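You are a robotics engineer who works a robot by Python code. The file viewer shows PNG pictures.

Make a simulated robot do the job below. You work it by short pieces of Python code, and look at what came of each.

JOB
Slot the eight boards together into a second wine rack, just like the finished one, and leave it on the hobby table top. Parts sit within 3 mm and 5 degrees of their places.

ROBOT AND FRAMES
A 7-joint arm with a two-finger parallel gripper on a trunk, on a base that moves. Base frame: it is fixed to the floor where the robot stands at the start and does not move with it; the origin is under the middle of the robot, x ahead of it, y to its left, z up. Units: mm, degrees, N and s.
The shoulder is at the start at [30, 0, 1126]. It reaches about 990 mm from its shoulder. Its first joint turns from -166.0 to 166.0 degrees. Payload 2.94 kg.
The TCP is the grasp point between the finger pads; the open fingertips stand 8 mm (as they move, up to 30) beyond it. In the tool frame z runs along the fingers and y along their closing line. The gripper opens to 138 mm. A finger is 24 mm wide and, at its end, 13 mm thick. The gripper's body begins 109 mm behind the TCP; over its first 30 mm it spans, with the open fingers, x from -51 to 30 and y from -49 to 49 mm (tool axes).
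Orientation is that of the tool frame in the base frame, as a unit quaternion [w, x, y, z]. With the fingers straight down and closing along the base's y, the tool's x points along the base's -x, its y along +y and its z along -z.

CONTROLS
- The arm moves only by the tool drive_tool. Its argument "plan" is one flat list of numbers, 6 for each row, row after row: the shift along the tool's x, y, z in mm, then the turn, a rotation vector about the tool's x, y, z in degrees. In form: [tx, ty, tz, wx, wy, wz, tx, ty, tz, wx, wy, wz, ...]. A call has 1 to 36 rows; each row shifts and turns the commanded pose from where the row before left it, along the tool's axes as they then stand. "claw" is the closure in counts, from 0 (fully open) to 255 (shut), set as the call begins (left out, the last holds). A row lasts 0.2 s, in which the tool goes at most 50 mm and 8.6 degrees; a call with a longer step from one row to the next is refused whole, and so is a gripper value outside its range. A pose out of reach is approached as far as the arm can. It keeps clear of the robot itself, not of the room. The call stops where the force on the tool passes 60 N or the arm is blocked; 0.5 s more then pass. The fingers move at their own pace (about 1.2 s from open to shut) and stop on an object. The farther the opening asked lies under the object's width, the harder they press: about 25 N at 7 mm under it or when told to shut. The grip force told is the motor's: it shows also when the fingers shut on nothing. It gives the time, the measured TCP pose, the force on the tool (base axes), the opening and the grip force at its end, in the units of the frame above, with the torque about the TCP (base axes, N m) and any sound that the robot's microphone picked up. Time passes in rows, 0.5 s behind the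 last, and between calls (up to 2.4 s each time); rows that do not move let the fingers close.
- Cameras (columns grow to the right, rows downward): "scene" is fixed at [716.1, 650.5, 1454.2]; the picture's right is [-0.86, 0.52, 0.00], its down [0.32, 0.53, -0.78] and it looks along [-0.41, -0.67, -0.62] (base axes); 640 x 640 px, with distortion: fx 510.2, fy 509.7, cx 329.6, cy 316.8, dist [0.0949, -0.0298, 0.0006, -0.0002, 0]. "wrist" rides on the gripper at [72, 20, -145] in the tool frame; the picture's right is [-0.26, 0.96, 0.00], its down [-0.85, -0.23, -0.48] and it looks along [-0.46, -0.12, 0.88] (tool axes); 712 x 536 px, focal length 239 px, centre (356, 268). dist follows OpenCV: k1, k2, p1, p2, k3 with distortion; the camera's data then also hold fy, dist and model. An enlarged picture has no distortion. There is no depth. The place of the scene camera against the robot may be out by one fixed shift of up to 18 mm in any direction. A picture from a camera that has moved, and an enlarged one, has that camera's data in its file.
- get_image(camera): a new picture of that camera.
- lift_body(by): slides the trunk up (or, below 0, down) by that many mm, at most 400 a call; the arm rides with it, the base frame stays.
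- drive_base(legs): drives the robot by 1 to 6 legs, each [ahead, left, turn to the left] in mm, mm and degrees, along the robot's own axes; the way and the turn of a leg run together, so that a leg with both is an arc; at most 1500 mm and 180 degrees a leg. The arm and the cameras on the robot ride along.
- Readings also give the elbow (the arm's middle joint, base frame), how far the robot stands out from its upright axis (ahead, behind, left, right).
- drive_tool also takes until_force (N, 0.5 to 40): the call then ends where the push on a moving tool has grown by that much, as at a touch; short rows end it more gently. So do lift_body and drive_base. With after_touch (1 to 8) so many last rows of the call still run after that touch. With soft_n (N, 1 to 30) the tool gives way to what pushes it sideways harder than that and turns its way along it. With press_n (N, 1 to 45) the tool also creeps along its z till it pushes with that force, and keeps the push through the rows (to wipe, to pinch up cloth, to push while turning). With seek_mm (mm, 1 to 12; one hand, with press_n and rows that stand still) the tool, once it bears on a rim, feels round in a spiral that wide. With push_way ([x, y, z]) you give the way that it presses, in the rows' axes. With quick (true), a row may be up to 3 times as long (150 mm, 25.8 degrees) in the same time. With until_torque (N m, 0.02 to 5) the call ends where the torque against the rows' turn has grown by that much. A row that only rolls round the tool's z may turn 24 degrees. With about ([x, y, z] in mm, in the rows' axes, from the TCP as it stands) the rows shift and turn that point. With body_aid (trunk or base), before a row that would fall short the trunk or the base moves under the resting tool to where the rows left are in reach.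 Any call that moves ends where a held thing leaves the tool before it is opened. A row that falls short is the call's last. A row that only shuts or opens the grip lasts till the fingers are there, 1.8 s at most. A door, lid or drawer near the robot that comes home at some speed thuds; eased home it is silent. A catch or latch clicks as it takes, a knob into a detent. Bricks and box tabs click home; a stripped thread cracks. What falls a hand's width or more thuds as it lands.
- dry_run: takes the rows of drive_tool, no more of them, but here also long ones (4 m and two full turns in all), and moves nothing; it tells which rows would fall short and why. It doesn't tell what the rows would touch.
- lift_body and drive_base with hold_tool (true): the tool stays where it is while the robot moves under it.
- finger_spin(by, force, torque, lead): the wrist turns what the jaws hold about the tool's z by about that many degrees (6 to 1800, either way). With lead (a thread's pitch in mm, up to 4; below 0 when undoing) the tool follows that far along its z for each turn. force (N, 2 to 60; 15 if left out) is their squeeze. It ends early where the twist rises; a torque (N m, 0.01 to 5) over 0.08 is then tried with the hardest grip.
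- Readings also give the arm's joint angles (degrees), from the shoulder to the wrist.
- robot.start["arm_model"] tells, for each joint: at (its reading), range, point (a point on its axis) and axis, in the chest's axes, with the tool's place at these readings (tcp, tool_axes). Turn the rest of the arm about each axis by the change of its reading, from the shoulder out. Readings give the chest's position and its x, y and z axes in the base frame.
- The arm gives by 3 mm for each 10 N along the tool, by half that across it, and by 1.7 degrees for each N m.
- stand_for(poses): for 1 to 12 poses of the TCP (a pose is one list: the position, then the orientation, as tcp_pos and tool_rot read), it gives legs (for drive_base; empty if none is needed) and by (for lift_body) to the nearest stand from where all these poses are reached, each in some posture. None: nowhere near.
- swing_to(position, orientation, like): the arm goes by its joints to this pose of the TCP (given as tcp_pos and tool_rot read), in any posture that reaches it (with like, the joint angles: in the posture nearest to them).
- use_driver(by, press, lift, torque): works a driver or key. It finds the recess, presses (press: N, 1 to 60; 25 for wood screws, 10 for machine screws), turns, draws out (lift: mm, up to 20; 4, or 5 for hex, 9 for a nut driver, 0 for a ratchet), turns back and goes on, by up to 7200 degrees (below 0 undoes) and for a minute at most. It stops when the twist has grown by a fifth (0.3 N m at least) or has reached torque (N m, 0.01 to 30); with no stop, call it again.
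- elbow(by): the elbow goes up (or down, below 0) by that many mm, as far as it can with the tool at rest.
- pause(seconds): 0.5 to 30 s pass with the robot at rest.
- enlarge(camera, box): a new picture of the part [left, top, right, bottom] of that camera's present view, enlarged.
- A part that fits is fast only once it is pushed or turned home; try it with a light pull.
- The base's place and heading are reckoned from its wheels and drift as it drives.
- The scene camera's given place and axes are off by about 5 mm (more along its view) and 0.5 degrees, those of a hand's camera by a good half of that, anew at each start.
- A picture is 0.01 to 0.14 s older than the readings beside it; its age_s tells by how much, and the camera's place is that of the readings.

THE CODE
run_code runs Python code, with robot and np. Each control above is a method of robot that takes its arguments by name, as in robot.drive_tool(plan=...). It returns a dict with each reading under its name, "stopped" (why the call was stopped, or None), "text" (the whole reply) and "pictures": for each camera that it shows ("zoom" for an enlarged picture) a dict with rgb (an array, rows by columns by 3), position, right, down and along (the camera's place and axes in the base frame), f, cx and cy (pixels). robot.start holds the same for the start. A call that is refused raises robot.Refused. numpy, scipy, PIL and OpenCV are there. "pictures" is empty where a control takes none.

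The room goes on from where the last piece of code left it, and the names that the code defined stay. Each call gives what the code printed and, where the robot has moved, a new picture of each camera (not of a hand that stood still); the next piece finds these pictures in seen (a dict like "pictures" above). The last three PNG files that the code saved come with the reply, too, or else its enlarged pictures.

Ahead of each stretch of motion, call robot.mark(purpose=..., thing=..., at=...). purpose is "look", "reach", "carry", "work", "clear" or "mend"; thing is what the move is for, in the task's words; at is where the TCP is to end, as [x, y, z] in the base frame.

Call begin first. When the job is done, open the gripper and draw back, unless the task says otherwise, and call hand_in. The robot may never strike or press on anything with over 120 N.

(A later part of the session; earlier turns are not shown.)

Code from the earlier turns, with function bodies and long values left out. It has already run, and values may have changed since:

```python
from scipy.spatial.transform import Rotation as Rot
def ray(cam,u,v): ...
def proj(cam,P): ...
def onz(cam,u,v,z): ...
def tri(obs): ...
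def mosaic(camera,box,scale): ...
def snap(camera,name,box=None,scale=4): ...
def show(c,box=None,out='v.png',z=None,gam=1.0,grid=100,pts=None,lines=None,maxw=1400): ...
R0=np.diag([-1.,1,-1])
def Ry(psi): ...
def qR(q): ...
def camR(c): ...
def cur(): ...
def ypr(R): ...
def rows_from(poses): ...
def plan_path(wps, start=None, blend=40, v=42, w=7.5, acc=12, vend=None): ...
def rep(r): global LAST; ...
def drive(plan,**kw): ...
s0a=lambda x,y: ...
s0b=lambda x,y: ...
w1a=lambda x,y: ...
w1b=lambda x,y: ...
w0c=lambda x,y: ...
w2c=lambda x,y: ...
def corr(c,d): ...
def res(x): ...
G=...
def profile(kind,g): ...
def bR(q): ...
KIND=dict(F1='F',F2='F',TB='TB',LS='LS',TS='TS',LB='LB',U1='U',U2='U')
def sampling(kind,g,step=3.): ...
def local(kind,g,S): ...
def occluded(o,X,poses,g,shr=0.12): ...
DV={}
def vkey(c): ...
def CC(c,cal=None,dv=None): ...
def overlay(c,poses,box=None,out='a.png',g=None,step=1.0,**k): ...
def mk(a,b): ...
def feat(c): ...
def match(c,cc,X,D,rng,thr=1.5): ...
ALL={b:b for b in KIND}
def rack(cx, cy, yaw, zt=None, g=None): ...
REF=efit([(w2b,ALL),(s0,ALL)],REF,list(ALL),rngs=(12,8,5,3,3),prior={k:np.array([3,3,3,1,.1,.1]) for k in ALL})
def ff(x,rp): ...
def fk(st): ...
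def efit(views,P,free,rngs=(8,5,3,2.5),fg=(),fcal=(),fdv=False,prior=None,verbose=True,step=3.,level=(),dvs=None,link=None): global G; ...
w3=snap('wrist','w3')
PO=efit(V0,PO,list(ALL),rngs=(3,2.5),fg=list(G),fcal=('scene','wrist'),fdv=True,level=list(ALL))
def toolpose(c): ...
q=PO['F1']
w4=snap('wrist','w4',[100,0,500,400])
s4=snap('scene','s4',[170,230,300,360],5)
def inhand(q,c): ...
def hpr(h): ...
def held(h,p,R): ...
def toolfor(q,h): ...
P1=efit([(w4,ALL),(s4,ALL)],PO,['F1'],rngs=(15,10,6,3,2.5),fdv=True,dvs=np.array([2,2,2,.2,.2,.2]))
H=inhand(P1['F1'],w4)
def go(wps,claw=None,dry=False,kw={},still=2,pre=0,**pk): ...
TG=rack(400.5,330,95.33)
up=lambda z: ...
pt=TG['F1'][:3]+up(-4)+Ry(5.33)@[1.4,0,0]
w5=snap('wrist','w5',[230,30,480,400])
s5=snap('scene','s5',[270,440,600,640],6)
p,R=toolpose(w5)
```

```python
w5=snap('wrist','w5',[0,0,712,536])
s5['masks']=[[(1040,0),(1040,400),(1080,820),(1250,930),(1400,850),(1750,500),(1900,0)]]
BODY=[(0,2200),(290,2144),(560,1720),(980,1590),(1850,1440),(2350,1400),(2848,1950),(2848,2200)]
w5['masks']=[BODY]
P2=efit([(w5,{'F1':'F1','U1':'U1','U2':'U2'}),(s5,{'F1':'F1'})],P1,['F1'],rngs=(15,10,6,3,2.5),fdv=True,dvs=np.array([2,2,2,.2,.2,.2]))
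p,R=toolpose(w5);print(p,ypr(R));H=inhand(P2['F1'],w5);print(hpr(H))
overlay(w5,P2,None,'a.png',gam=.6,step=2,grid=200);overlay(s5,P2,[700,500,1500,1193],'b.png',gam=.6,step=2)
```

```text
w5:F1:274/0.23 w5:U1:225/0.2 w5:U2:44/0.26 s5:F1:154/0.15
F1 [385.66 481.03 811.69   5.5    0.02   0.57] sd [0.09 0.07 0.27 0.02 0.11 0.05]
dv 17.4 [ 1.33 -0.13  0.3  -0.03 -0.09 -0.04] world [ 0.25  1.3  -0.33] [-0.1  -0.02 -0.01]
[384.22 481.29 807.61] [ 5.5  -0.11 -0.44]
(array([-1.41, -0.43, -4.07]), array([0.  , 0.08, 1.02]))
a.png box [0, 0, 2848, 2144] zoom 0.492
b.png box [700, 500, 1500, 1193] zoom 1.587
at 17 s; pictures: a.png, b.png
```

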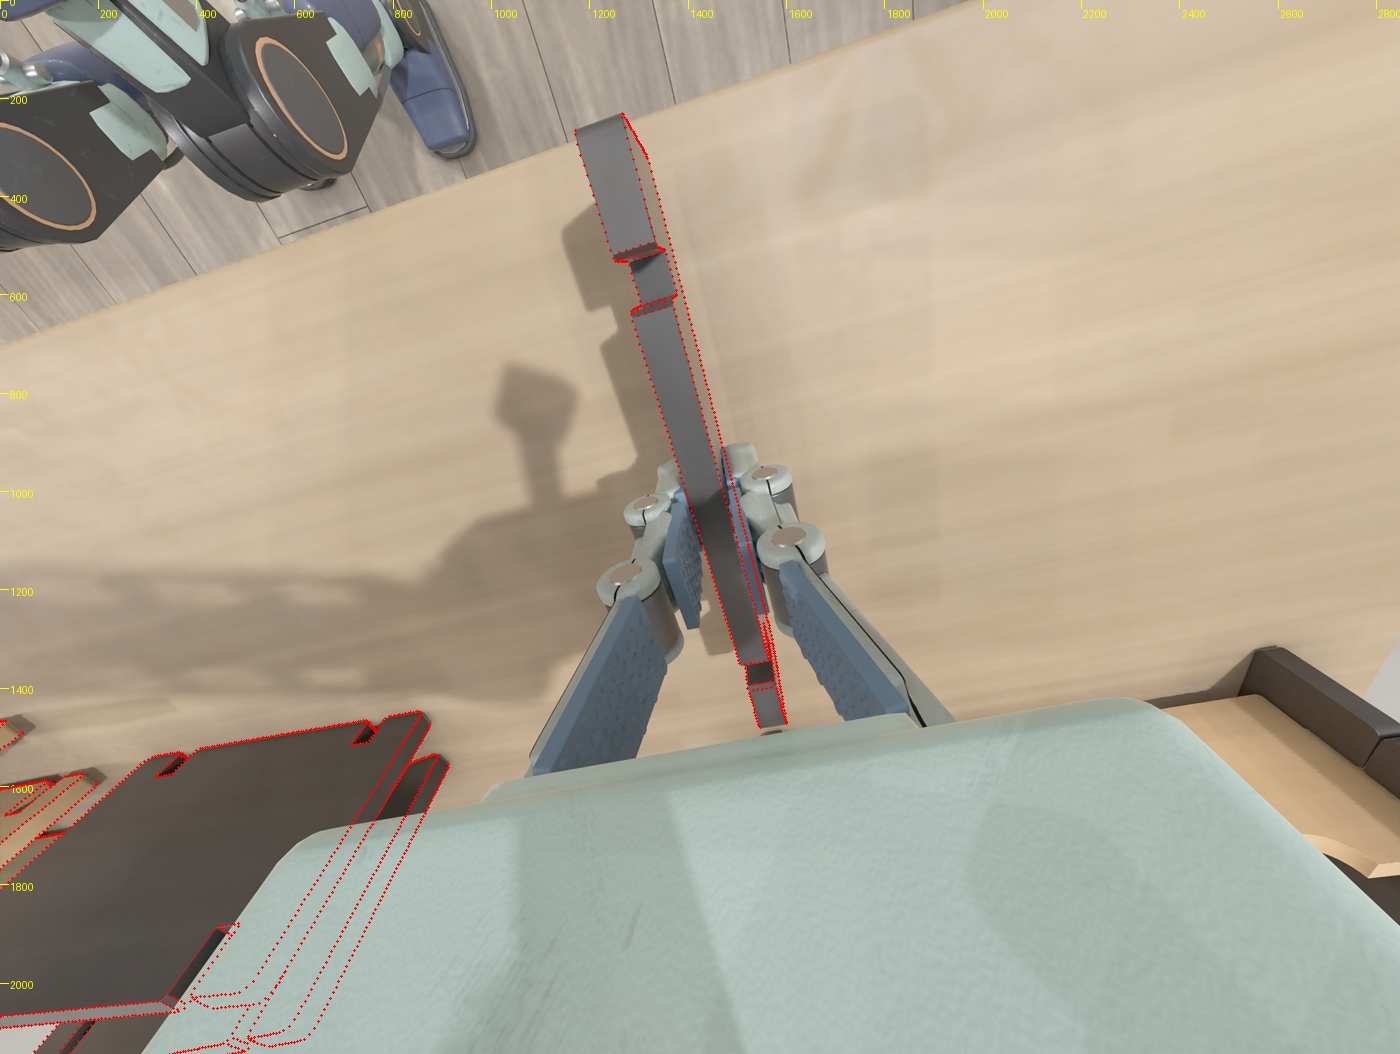

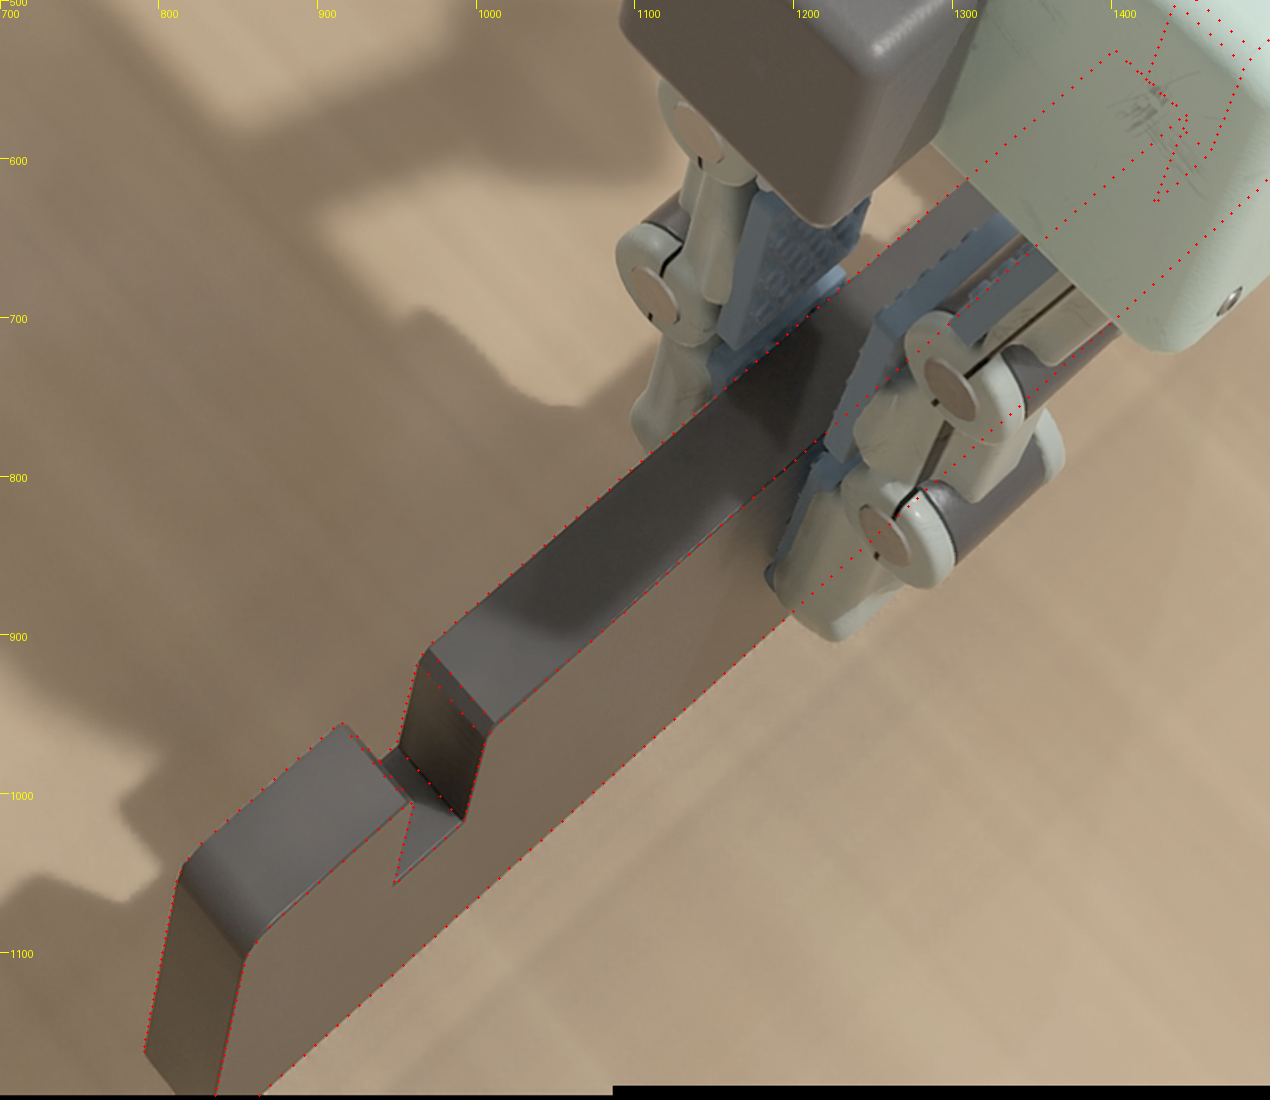

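```python
def descend(start,end,steps,nalign=2,**kw):
    # straight down by the given steps; the sideways and turning correction is made in the first rows
    p,R=start;pe,Re=end;rv=Rot.from_matrix(Re@R.T).as_rotvec();P=[(p,R)];z=p[2]
    for i,s in enumerate(steps):
        a=min(1,(i+1)/nalign);z-=s;P.append((np.r_[p[:2]+a*(pe-p)[:2],z],Rot.from_rotvec(a*rv).as_matrix()@R))
    return drive(rows_from(P),**kw)
tq=P2['F1'].copy();tq[2:]=[TG['F1'][2],5.4,0,0]
r=descend(toolpose(w5),toolfor(tq,H),[4,4,3,2,1.2,1.2,1.2,1.2,1.2],until_force=3)
print(r['text'])
```

```text
t 19.8 p [384.8, 479.4, 793.1] ypr [ 5.5  -0.15 -0.8 ] F [0.1, -0.7, -0.5] T [0.03, -0.09, -0.03] open 12.1 25.2 stop stopped in row 9: the force on the tool changed by as much as was asked; the commanded pose now lies on the row's line, as far along as the tool got ["joints allow a turn about the tool's z of: [150.0, -250.0]", "stopped in row 9: the force on the tool changed by as much as was asked; the commanded pose now lies on the row's line, as far along as the tool got"]
t: 19.8
tcp_pos: [384.8, 479.4, 793.1]
tool_rot: [0.001, -0.048, 0.999, -0.007]
wrist_force: [0.1, -0.7, -0.5]
wrist_torque: [0.03, -0.09, -0.03]
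opening: 12.1
finger_force: 25.2
joint angles: [-47.9, 59.0, 9.7, 75.6, -12.4, 47.1, 56.0]
elbow: [246.8, 244.9, 1283.1]
joints allow a turn about the tool's z of: [150.0, -250.0]
trunk travel left (down, up): [-346.0, 107.0]
robot x, y, heading: [1.9, -0.2, 0.2]
stands out: [437.0, 283.0, 537.0, 283.0]
chest position: [1.2, 0.3, 1125.2]
chest axes: [[1.0, 0.0, 0.0], [0.0, 1.0, 0.0], [0.0, 0.0, 1.0]]
stopped in row 9: the force on the tool changed by as much as was asked; the commanded pose now lies on the row's line, as far along as the tool got
at 20 s; pictures: scene, wrist
```

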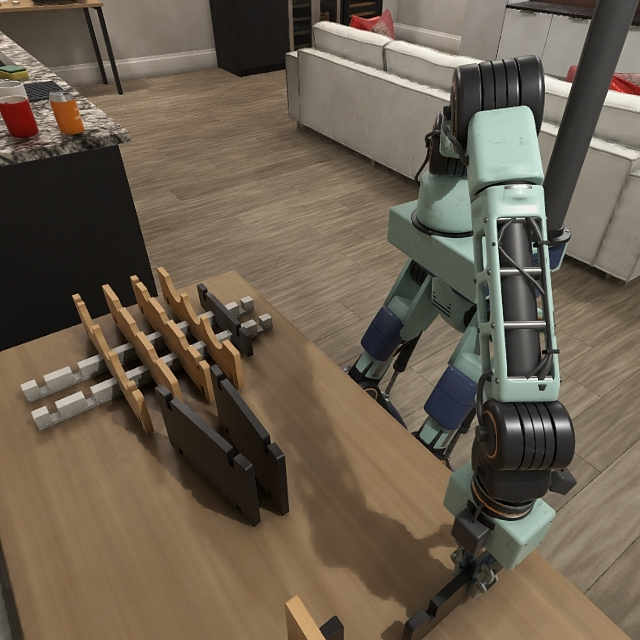

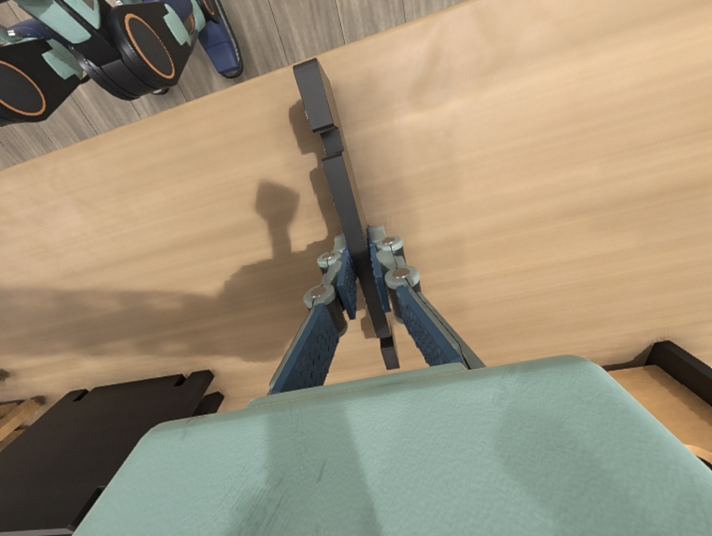

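```python
w6=snap('wrist','w6',[0,0,712,536]);w6['masks']=[BODY];s6=snap('scene','s6',[270,440,600,640],6);s6['masks']=[[(1020,0),(1020,400),(1060,820),(1230,950),(1400,870),(1750,500),(1900,0)]]
P2['F1']=held(H,*toolpose(w6))+[0,1.3,-.3,0,0,0];DV[vkey(w6)]=DV[vkey(w5)].copy()
P3=efit([(w6,{'F1':'F1','U1':'U1','U2':'U2'}),(s6,{'F1':'F1'})],P2,['F1'],rngs=(15,10,6,3,2.5),fdv=True,dvs=np.array([2,2,2,.2,.2,.2]))
p,R=toolpose(w6);print(p,ypr(R));print(hpr(inhand(P3['F1'],w6)))
```

```text
w6:F1:268/0.25 w6:U1:196/0.15 w6:U2:25/0.59 s6:F1:148/0.19
F1 [385.75 481.38 797.39   5.55  -0.05  -0.16] sd [0.09 0.08 0.28 0.02 0.11 0.05]
dv 19.8 [ 2.   -0.59 -0.31 -0.05 -0.04 -0.04] world [-0.32  2.08 -0.05] [-0.06 -0.04  0.02]
[384.32 481.55 793.35] [ 5.53 -0.26 -1.09]
(array([-1.42, -0.38, -4.02]), array([0.03, 0.1 , 0.95]))
at 20 s; pictures: 249_zoom.png, 250_zoom.png, 251_zoom.png
```

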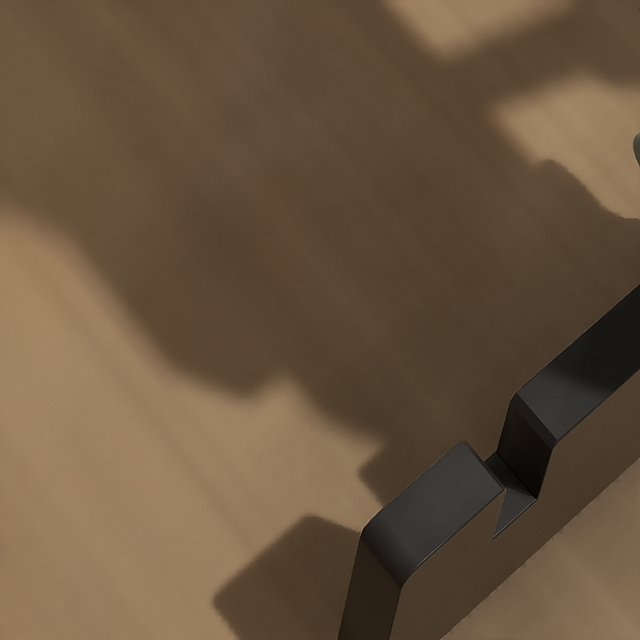

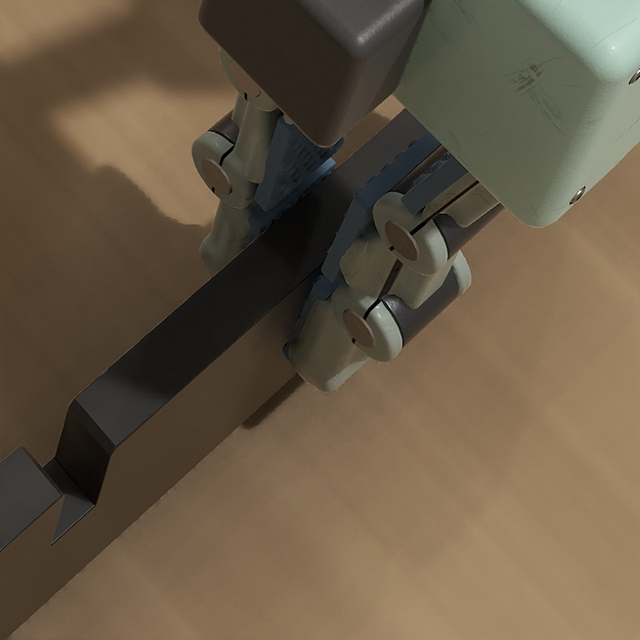

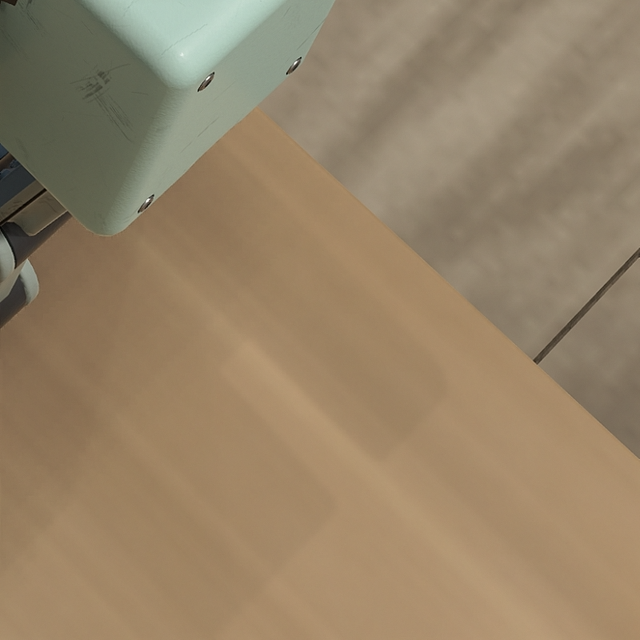

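```python
def mark(pu,th,p): robot.mark(purpose=pu,thing=th,at=[round(float(x),1) for x in p[:3]])
p,R=toolpose(w6);q=PO['F2']
mark('clear','first low black board (foot)',p)
drive([0.]*6,claw=190)
mark('reach','second low black board (foot)',q[:3]+up(-4))
go([(p+up(100),R),(q[:3]+up(135),Ry(q[3])),(q[:3]+up(50),Ry(q[3]))],start=(p,R),blend=[60,55])
w7=snap('wrist','w7',[0,0,500,400]);s7=snap('scene','s7',[20,250,600,640],6)
P3=efit([(s7,ALL)],P3,['F1','F2','TB','LS','TS','LB'],rngs=(6,3,2.5),level=['F1'])
_=efit([(w7,ALL)],PO,[],rngs=(20,12,6,3,2.5),fdv=True,dvs=np.array([3,3,3,.5,.5,.5]))
p,R=toolpose(w7);print(p,ypr(R))
overlay(w7,P3,None,'a.png',gam=.6,step=2,grid=200);overlay(s7,P3,None,'b.png',gam=.6,step=3,grid=200)
```

```text
t 20.6 p [384.8, 479.4, 793.1] ypr [ 5.5  -0.15 -0.8 ] F [0.0, 0.6, -0.3] T [-0.01, 0.02, -0.01] open 35.7 0.2 stop None ['mean force: [0.23, 0.16, -0.23]', "joints allow a turn about the tool's z of: [150.0, -250.0]"]
t 25.6 p [453.6, -188.0, 851.5] ypr [95.03  0.01  0.32] F [-0.3, 0.8, 0.4] T [0.0, 0.04, 0.0] open 35.7 0.1 stop None ['mean force: [-0.14, -0.12, -0.15]', "joints allow a turn about the tool's z of: [340.0, -100.0]"]
s7:F1:336/0.26 s7:F2:259/0.33 s7:TB:460/0.12 s7:LS:499/0.09 s7:TS:395/0.09 s7:LB:499/0.24
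F1 [385.99 481.37 798.     5.58  -0.01  -0.02] sd [0.23 0.13 0.49 0.02 0.05 0.04]
F2 [ 454.67 -188.34  803.41   95.39    0.13   -0.1 ] sd [0.87 2.76 2.21 0.09 0.17 0.14]
TB [ 513.03 -181.49  834.5    95.37    0.1     0.01] sd [0.29 1.13 0.89 0.03 0.07 0.05]
LS [ 571.41 -173.93  836.21   95.32   -0.01   -0.  ] sd [0.22 1.23 0.96 0.03 0.07 0.04]
TS [ 629.23 -168.04  836.52   95.31   -0.02   -0.01] sd [0.21 2.06 1.57 0.03 0.11 0.05]
LB [ 686.83 -166.33  833.61   95.35    0.14   -0.07] sd [0.07 1.73 1.34 0.02 0.1  0.04]
w7:F1:32/0.95 w7:F2:341/0.32 w7:TB:308/0.18 w7:LS:363/0.29 w7:TS:242/0.3 w7:LB:187/0.23 w7:U1:42/0.36
dv 25.6 [-1.34 -1.04 -0.27 -0.03  0.06 -0.03] world [ 1.13 -1.26 -0.26] [0.03 0.03 0.06]
[ 454.07 -187.46  852.04] [94.94 -0.04  0.38]
a.png box [0, 0, 2000, 1600] zoom 0.688
b.png box [0, 0, 3447, 2316] zoom 0.406
at 26 s; pictures: scene, wrist, a.png, b.png
```

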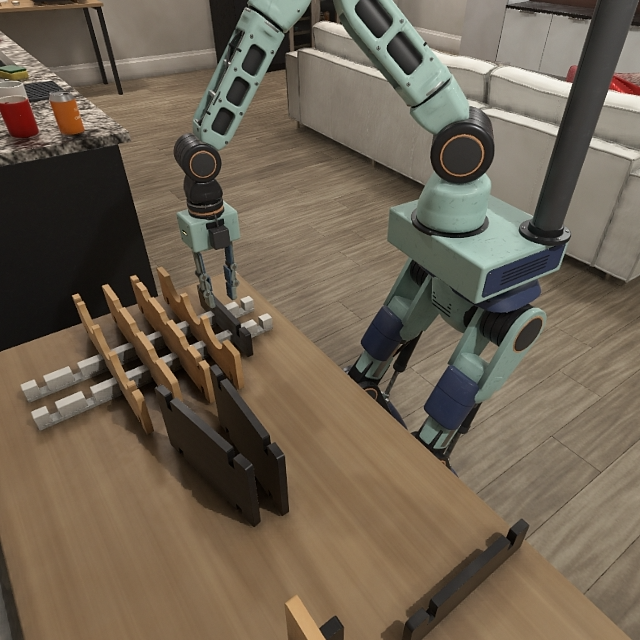

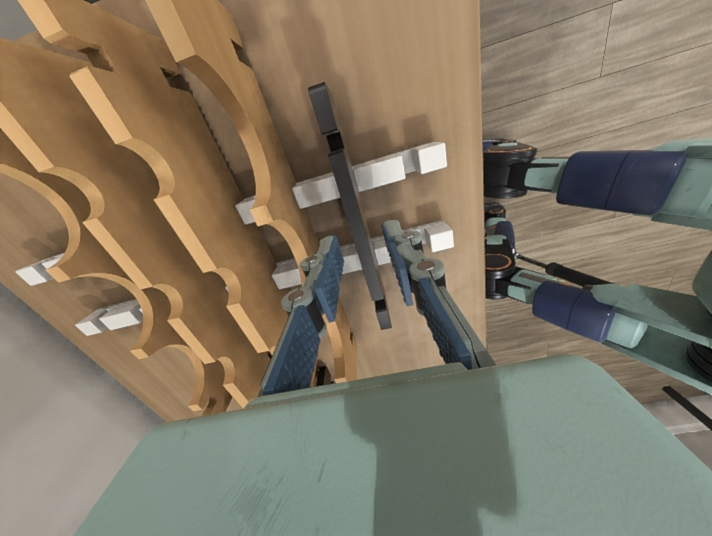

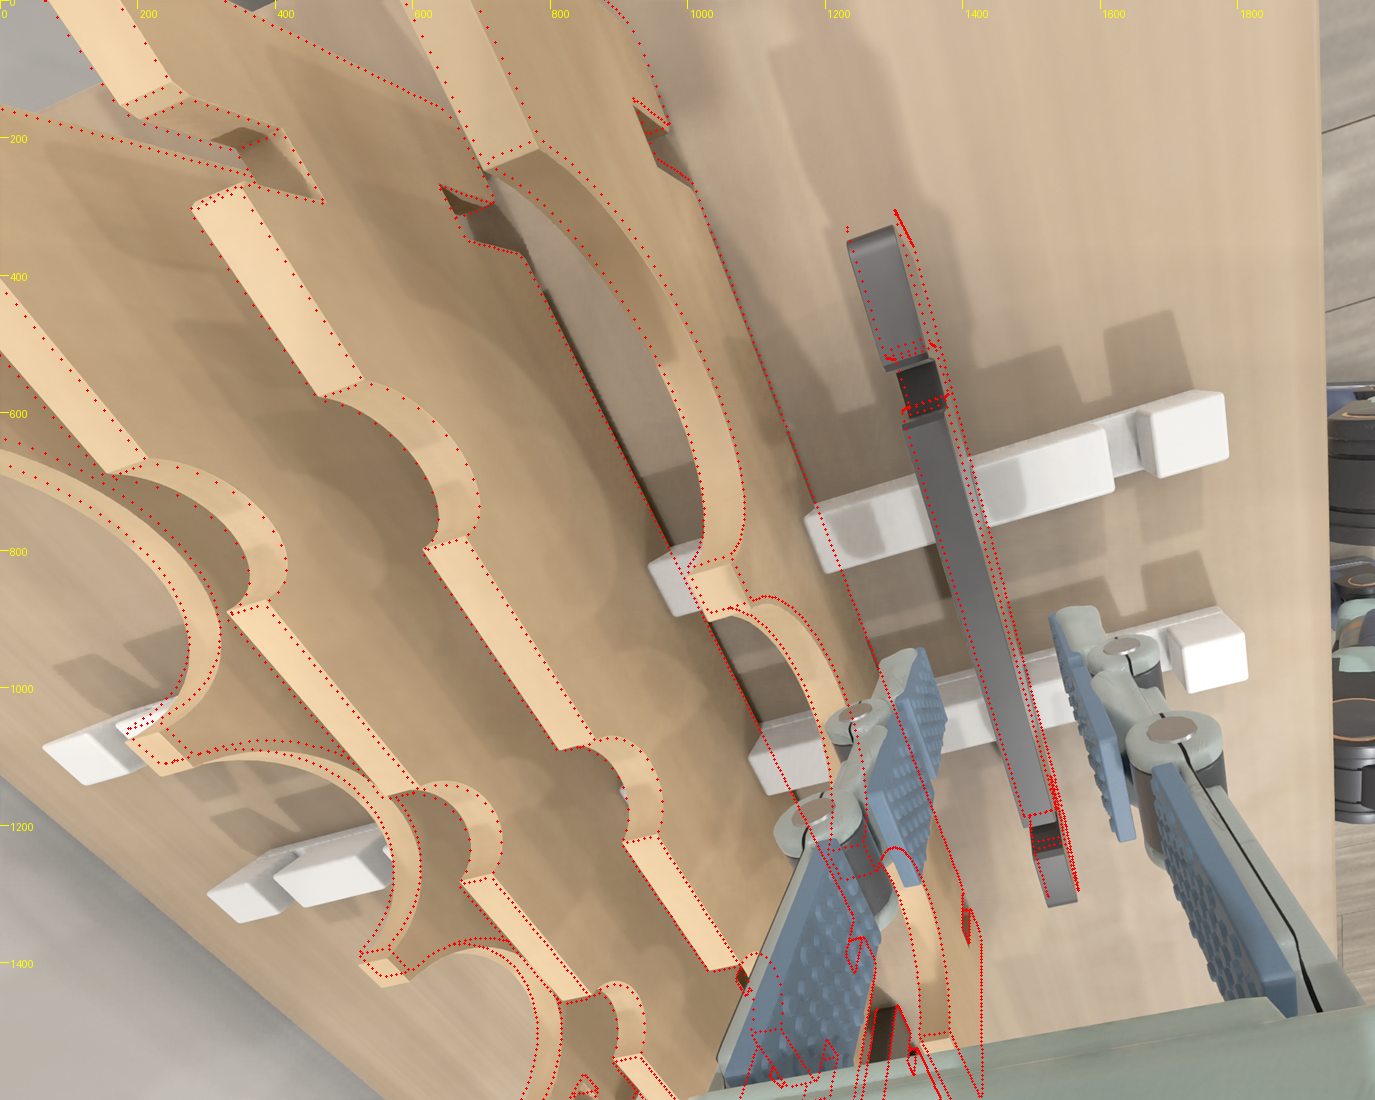

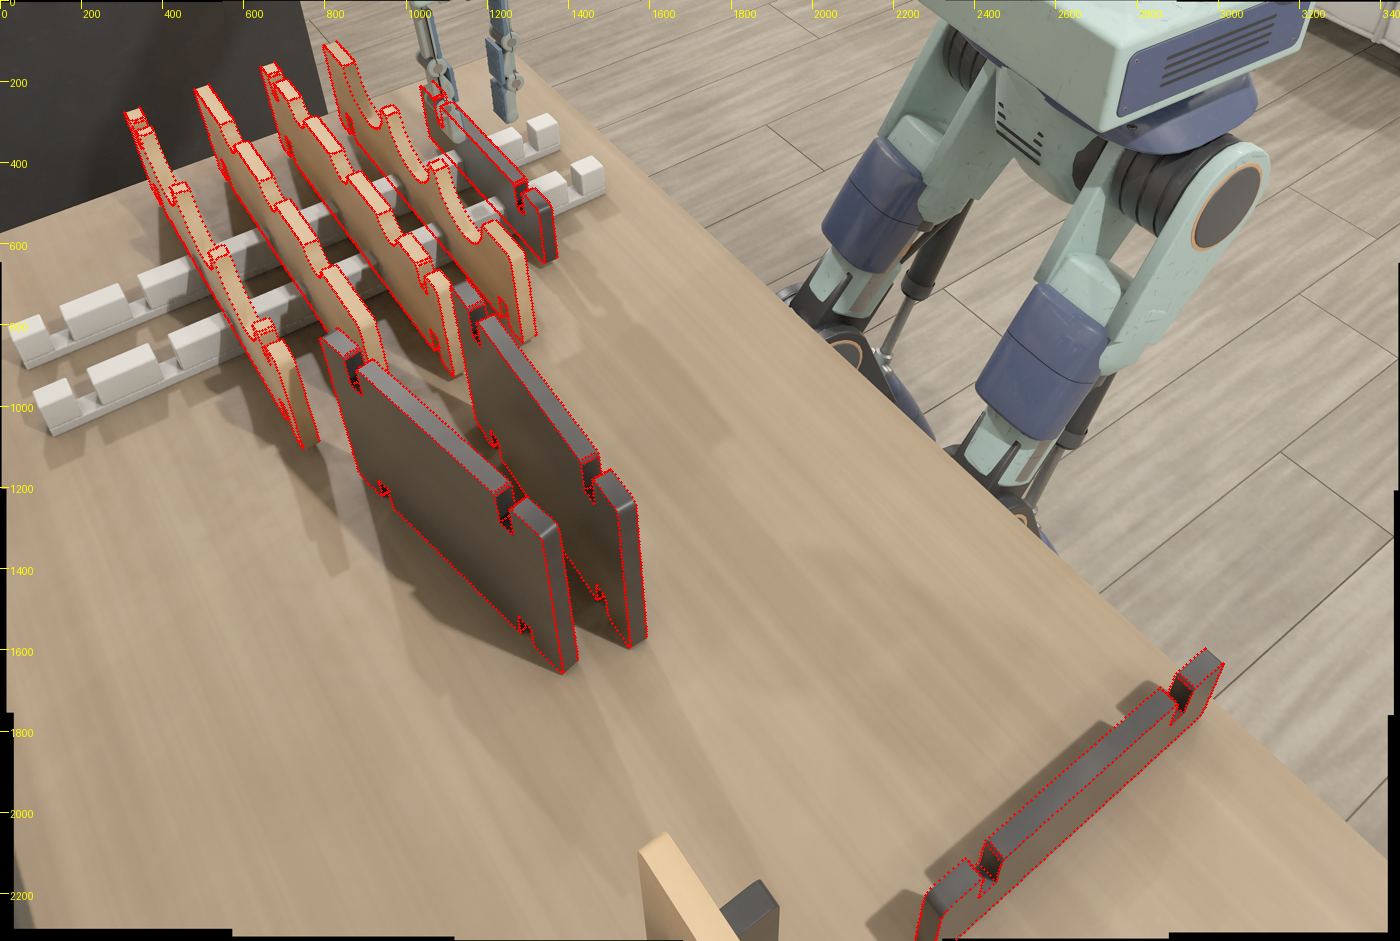

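```python
W=dict(PO);W['F1']=P3['F1']
q=W['F2'];p,R=toolpose(w7)
go([(q[:3]+up(28),Ry(q[3])),(q[:3]+up(-4),Ry(q[3]))],start=(p,R),blend=12,acc=10,still=0)
drive([0.]*6,claw=255)
LOOSE=np.array([3,3,3,.5,.5,.5])
def fit_hand(b,name,others,box=[0,0,712,400],rngs=(15,10,6,3,2.5)):
    c=snap('wrist',name,box);bs={k:k for k in [b]+list(others)}
    efit([(c,bs)],W,[],rngs=(20,12,6),fdv=True,dvs=LOOSE,verbose=False)
    P=efit([(c,bs)],W,[b],rngs=rngs,fdv=True,dvs=LOOSE)
    p,R=toolpose(c);h=inhand(P[b],c);print('tool',p,ypr(R),'in hand',hpr(h));return c,P,h
w8,P,H=fit_hand('F2','w8',['TB','LS','TS'],[0,0,500,400])
overlay(w8,P,None,'a.png',gam=.6,step=2,grid=200)
```

```text
t 27.0 p [455.7, -185.1, 803.0] ypr [95.43  0.32 -0.02] F [0.5, 0.5, -0.2] T [0.0, 0.02, 0.0] open 35.7 0.1 stop None ["joints allow a turn about the tool's z of: [340.0, -100.0]"]
t 27.8 p [455.6, -185.0, 803.2] ypr [95.43  0.32 -0.18] F [-0.1, -0.2, 0.2] T [-0.04, 0.01, -0.02] open 12.1 24.3 stop None ['mean force: [0.18, 0.13, 0.29]', "joints allow a turn about the tool's z of: [340.0, -100.0]"]
w8:F2:274/0.22 w8:TB:246/0.19 w8:LS:250/0.32 w8:TS:102/0.42
F2 [ 455.12 -185.33  806.     95.37    0.09   -0.22] sd [0.04 0.06 0.17 0.02 0.12 0.06]
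dv 27.8 [-0.57 -0.34 -0.3  -0.04 -0.08  0.05] world [ 0.49 -0.53  0.1 ] [ 0.03 -0.06 -0.08]
tool [ 455.41 -184.94  802.55] [95.45  0.22 -0.07] in hand (array([ 0.36,  0.34, -3.44]), array([-0.08,  0.04, -0.45]))
a.png box [0, 0, 2000, 1600] zoom 0.688
at 28 s; pictures: scene, wrist, a.png
```

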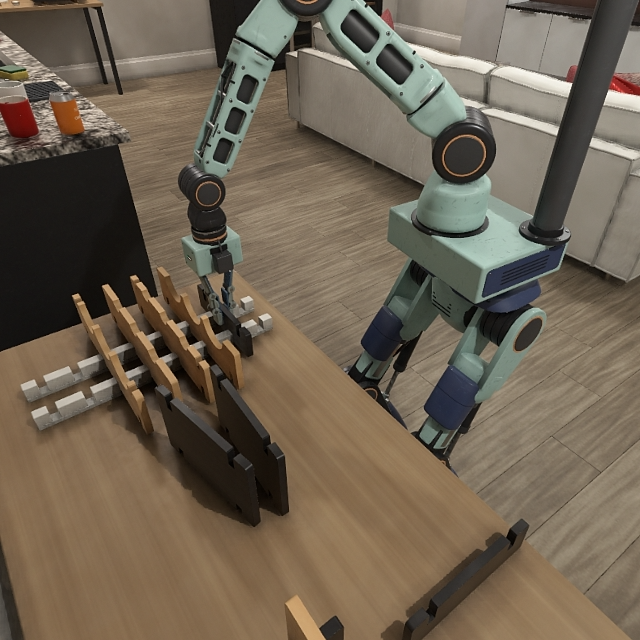

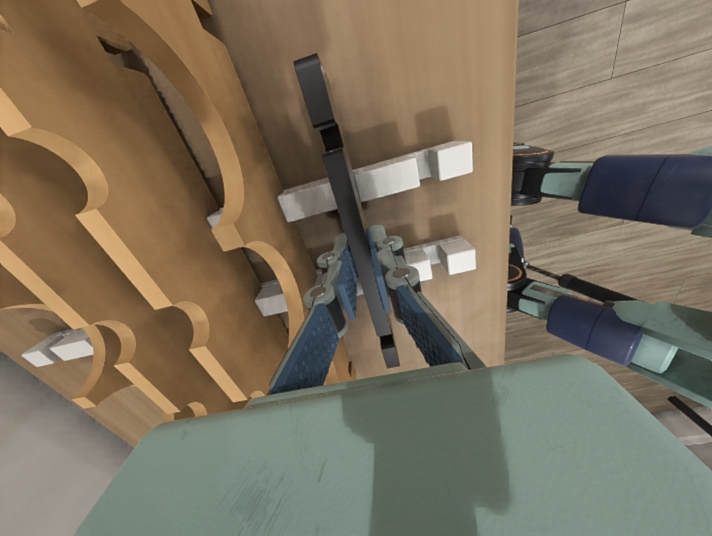

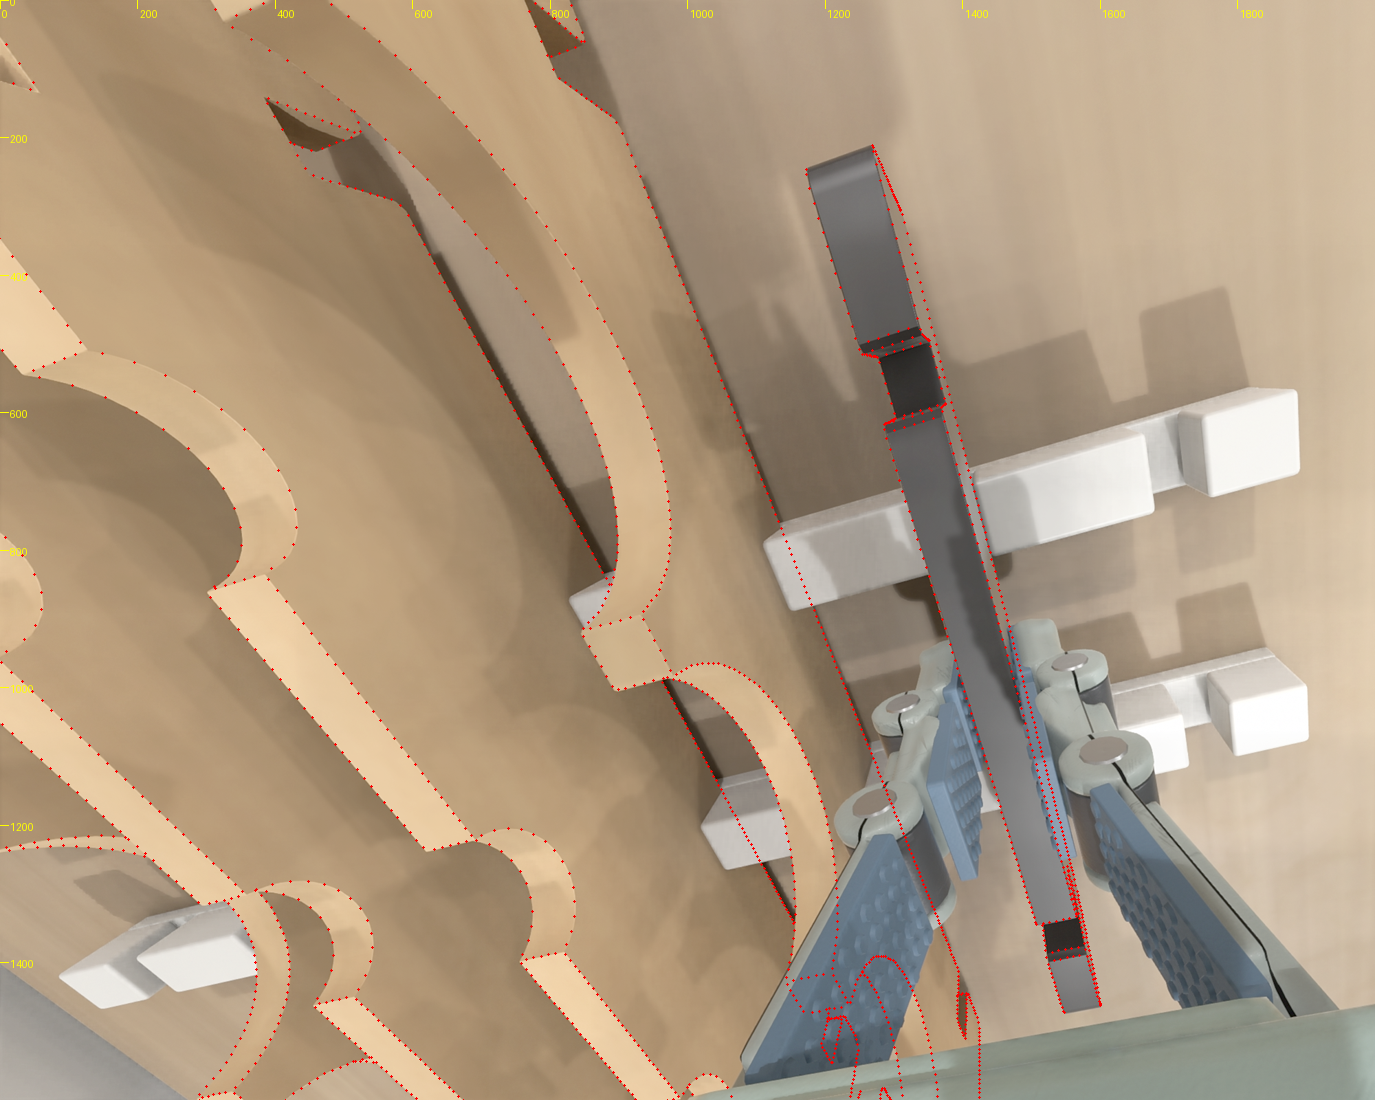

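```python
def boxdist(X,b,q):
    P=profile(KIND[b],G)[:,:2];lo=np.array([P[:,0].min(),-6,P[:,1].min()]);hi=np.array([P[:,0].max(),6,0]);Y=(X-q[:3])@bR(q)
    return np.linalg.norm(np.maximum(np.maximum(lo-Y,Y-hi),0),axis=1).min()
def clearance(P,b=None,h=None,opening=12):
    X=[(x,s*(opening/2+e),z) for x in(-14,0,14) for s in(-1,1) for e,z in((0,30),(13,30),(0,10),(25,-6),(26,-46))]+[(x,y,-109) for x in(-51,30,95) for y in(-49,49)]
    X=np.array(X,float)
    if b: X=np.r_[X,local(KIND[b],G,sampling(KIND[b],G,6))[0]@h[1].T+h[0]]
    Q=[]
    for (p0,Ra),(p1,Rb) in zip(P[:-1],P[1:]):
        for a in(0,.25,.5,.75,1): Q.append((1-a)*(X@Ra.T+p0)+a*(X@Rb.T+p1))
    Q=np.concatenate(Q);d={k:round(float(boxdist(Q,k,W[k])),1) for k in W if k!=b};d['ref']=round(min(float(boxdist(Q,k,REF[k])) for k in REF),1);print(len(P)-1,'rows; clearance',d);return d
f1=W['F1'];yaw=f1[3]+90;a=np.array([np.cos(np.radians(yaw)),np.sin(np.radians(yaw))]);ZT=738.05
TG=rack(*(f1[:2]-a*G['sr']),yaw);print(TG['F2'])
p,R=toolpose(w8);pt,Rt=toolfor(TG['F2'],H)
wp=[(p+up(100),R),(pt+up(105)+[-5,0,0],Rt),(pt+up(14),Rt)]
d=clearance(plan_path(wp,start=(p,R),blend=[50,65]),'F2',H);assert min(d.values())>12
mark('carry','second low black board (foot)',pt)
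go(wp,start=(p,R),blend=[50,65])
w9=snap('wrist','w9',[0,0,712,400]);s9=snap('scene','s9',[250,360,450,540],6)
W['F2']=held(H,*toolpose(w9))
efit([(w9,{k:k for k in W if k!='F2'})],W,[],rngs=(15,8),fdv=True,dvs=LOOSE,verbose=False);W['F2']=held(H,*toolpose(w9))
P=efit([(w9,ALL),(s9,ALL)],W,['F2'],rngs=(12,8,5,3,2.5),fdv=True,dvs=LOOSE)
p,R=toolpose(w9);H=inhand(P['F2'],w9);print(p,ypr(R),hpr(H))
overlay(w9,P,None,'a.png',gam=.6,step=2,grid=200);overlay(s9,P,None,'b.png',gam=.6,step=2)
```

```text
[415.24 182.23 797.94   5.58   0.     0.  ]
19 rows; clearance {'TB': 15.6, 'LS': 66.0, 'TS': 118.2, 'LB': 170.7, 'F1': 264.4, 'U1': 14.5, 'U2': 66.9, 'ref': 273.3}
t 32.1 p [415.7, 182.4, 808.0] ypr [5.84 0.03 0.57] F [-0.4, -0.6, -0.5] T [-0.01, 0.02, 0.01] open 12.1 24.9 stop None ['mean force: [-0.16, 0.16, -1.31]', "joints allow a turn about the tool's z of: [210.0, -250.0]"]
w9:F1:40/0.27 w9:F2:278/0.23 w9:TB:181/0.27 w9:LS:78/0.14 w9:TS:31/0.19 w9:U1:72/0.25 s9:F2:293/0.37
F2 [414.83 183.09 811.51   5.76  -0.15  -0.1 ] sd [0.06 0.07 0.1  0.02 0.05 0.05]
dv 32.1 [ 0.39  0.79 -0.5   0.04  0.02  0.01] world [0.51 0.3  0.82] [0.02 0.03 0.  ]
[415.24 182.81 808.23] [ 5.78 -0.07  0.42] (array([ 0.37,  0.34, -3.28]), array([-0.02, -0.04, -0.51]))
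a.png box [0, 0, 2848, 1600] zoom 0.492
b.png box [0, 0, 1199, 1072] zoom 1.026
at 32 s; pictures: scene, wrist, a.png, b.png
```

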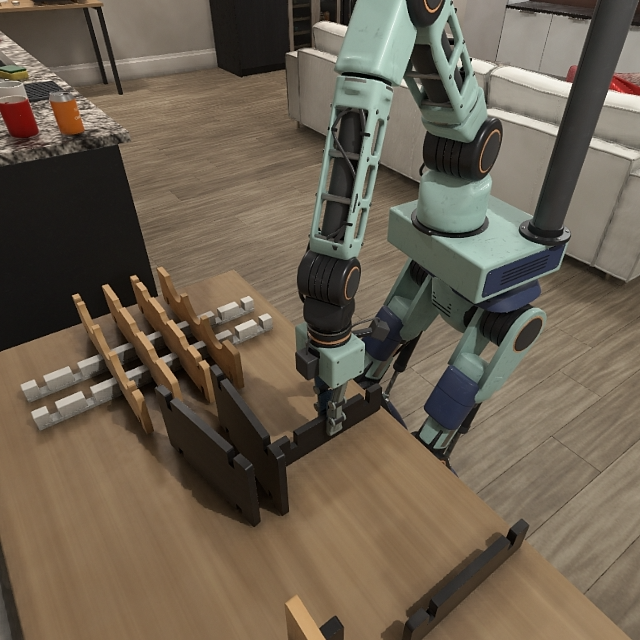

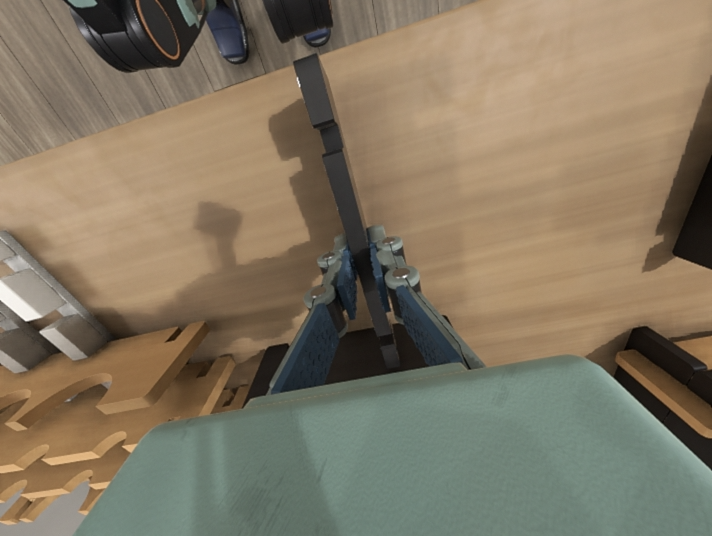

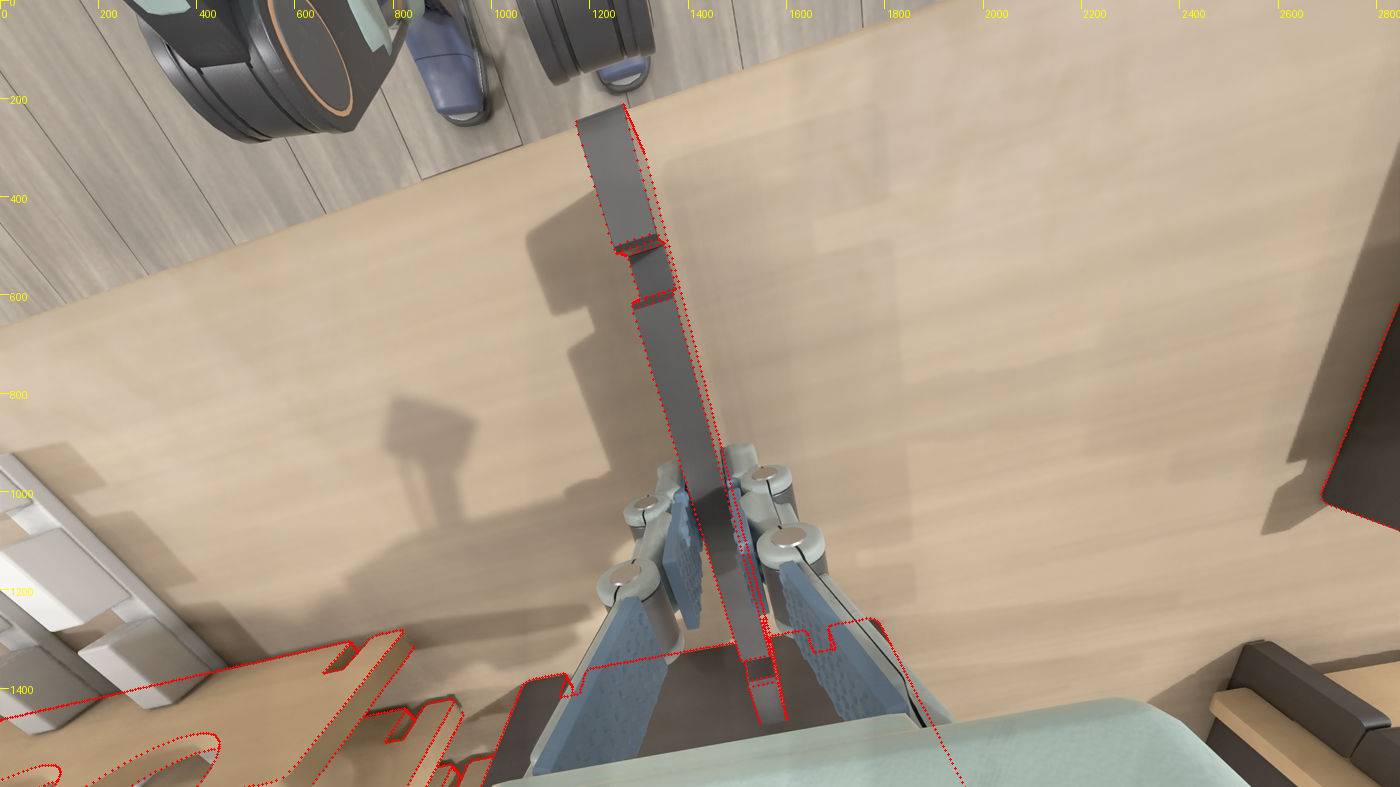

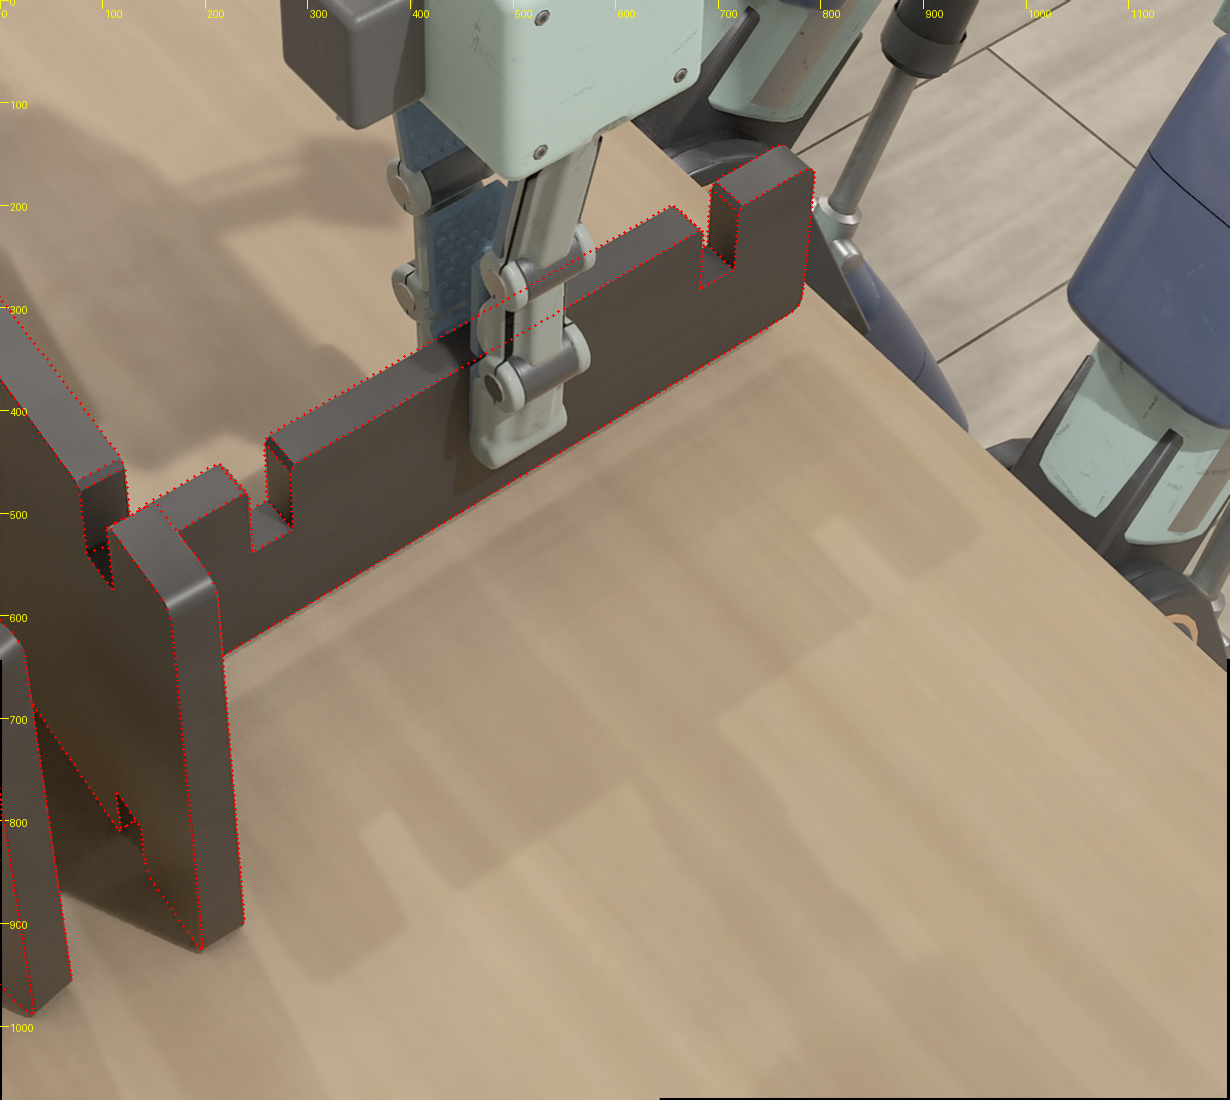

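```python
r=descend(toolpose(w9),toolfor(TG['F2'],H),[4,4,3,2,1.2,1.2,1.2,1.2,1.2],until_force=3)
def measure(b,n,sbox,free=(),wbox=[0,0,712,400],level=(),use=None,prior=None):
    global H
    w=snap('wrist','w'+n,wbox);w['masks']=[BODY];s=snap('scene','s'+n,sbox,6);bs={k:k for k in (use or W)}
    efit([(w,{k:k for k in bs if k!=b})],W,[],rngs=(15,8),fdv=True,dvs=LOOSE,verbose=False);W[b]=held(H,*toolpose(w))
    P=efit([(w,bs),(s,ALL)],W,[b]+list(free),rngs=(12,8,5,3,2.5),fdv=True,dvs=LOOSE,level=level,prior=prior)
    p,R=toolpose(w);H=inhand(P[b],w);print('tool',p,ypr(R),'in hand',hpr(H));print('off target',P[b]-TG[b])
    overlay(w,P,None,'a.png',gam=.6,step=2,grid=200);overlay(s,P,None,'b.png',gam=.6,step=2)
    return w,s,P
w10,s10,P=measure('F2','10',[250,360,450,540])
```

```text
t 34.1 p [415.3, 180.8, 794.2] ypr [5.5  0.02 0.46] F [-0.5, 0.0, 0.3] T [0.01, -0.07, 0.0] open 12.1 25.4 stop stopped in row 7: the force on the tool changed by as much as was asked; the commanded pose now lies on the row's line, as far along as the tool got ["joints allow a turn about the tool's z of: [210.0, -250.0]", "stopped in row 7: the force on the tool changed by as much as was asked; the commanded pose now lies on the row's line, as far along as the tool got"]
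w10:TB:138/0.2 w10:LS:71/0.11 w10:F1:20/0.28 w10:F2:255/0.35 w10:U1:58/0.23 s10:F2:290/0.33
F2 [414.96 182.24 797.83   5.34   0.04  -0.03] sd [0.07 0.09 0.12 0.03 0.06 0.06]
dv 34.1 [ 1.28  0.14  0.93  0.05 -0.05 -0.02] world [ 0.77  1.17 -0.74] [-0.04  0.06 -0.01]
tool [415.33 181.99 794.57] [5.32 0.07 0.42] in hand (array([ 0.34,  0.3 , -3.26]), array([ 0.01,  0.01, -0.45]))
off target [-0.27  0.   -0.1  -0.25  0.04 -0.03]
a.png box [0, 0, 2848, 1600] zoom 0.492
b.png box [0, 0, 1199, 1072] zoom 1.026
at 34 s; pictures: scene, wrist, a.png, b.png
```

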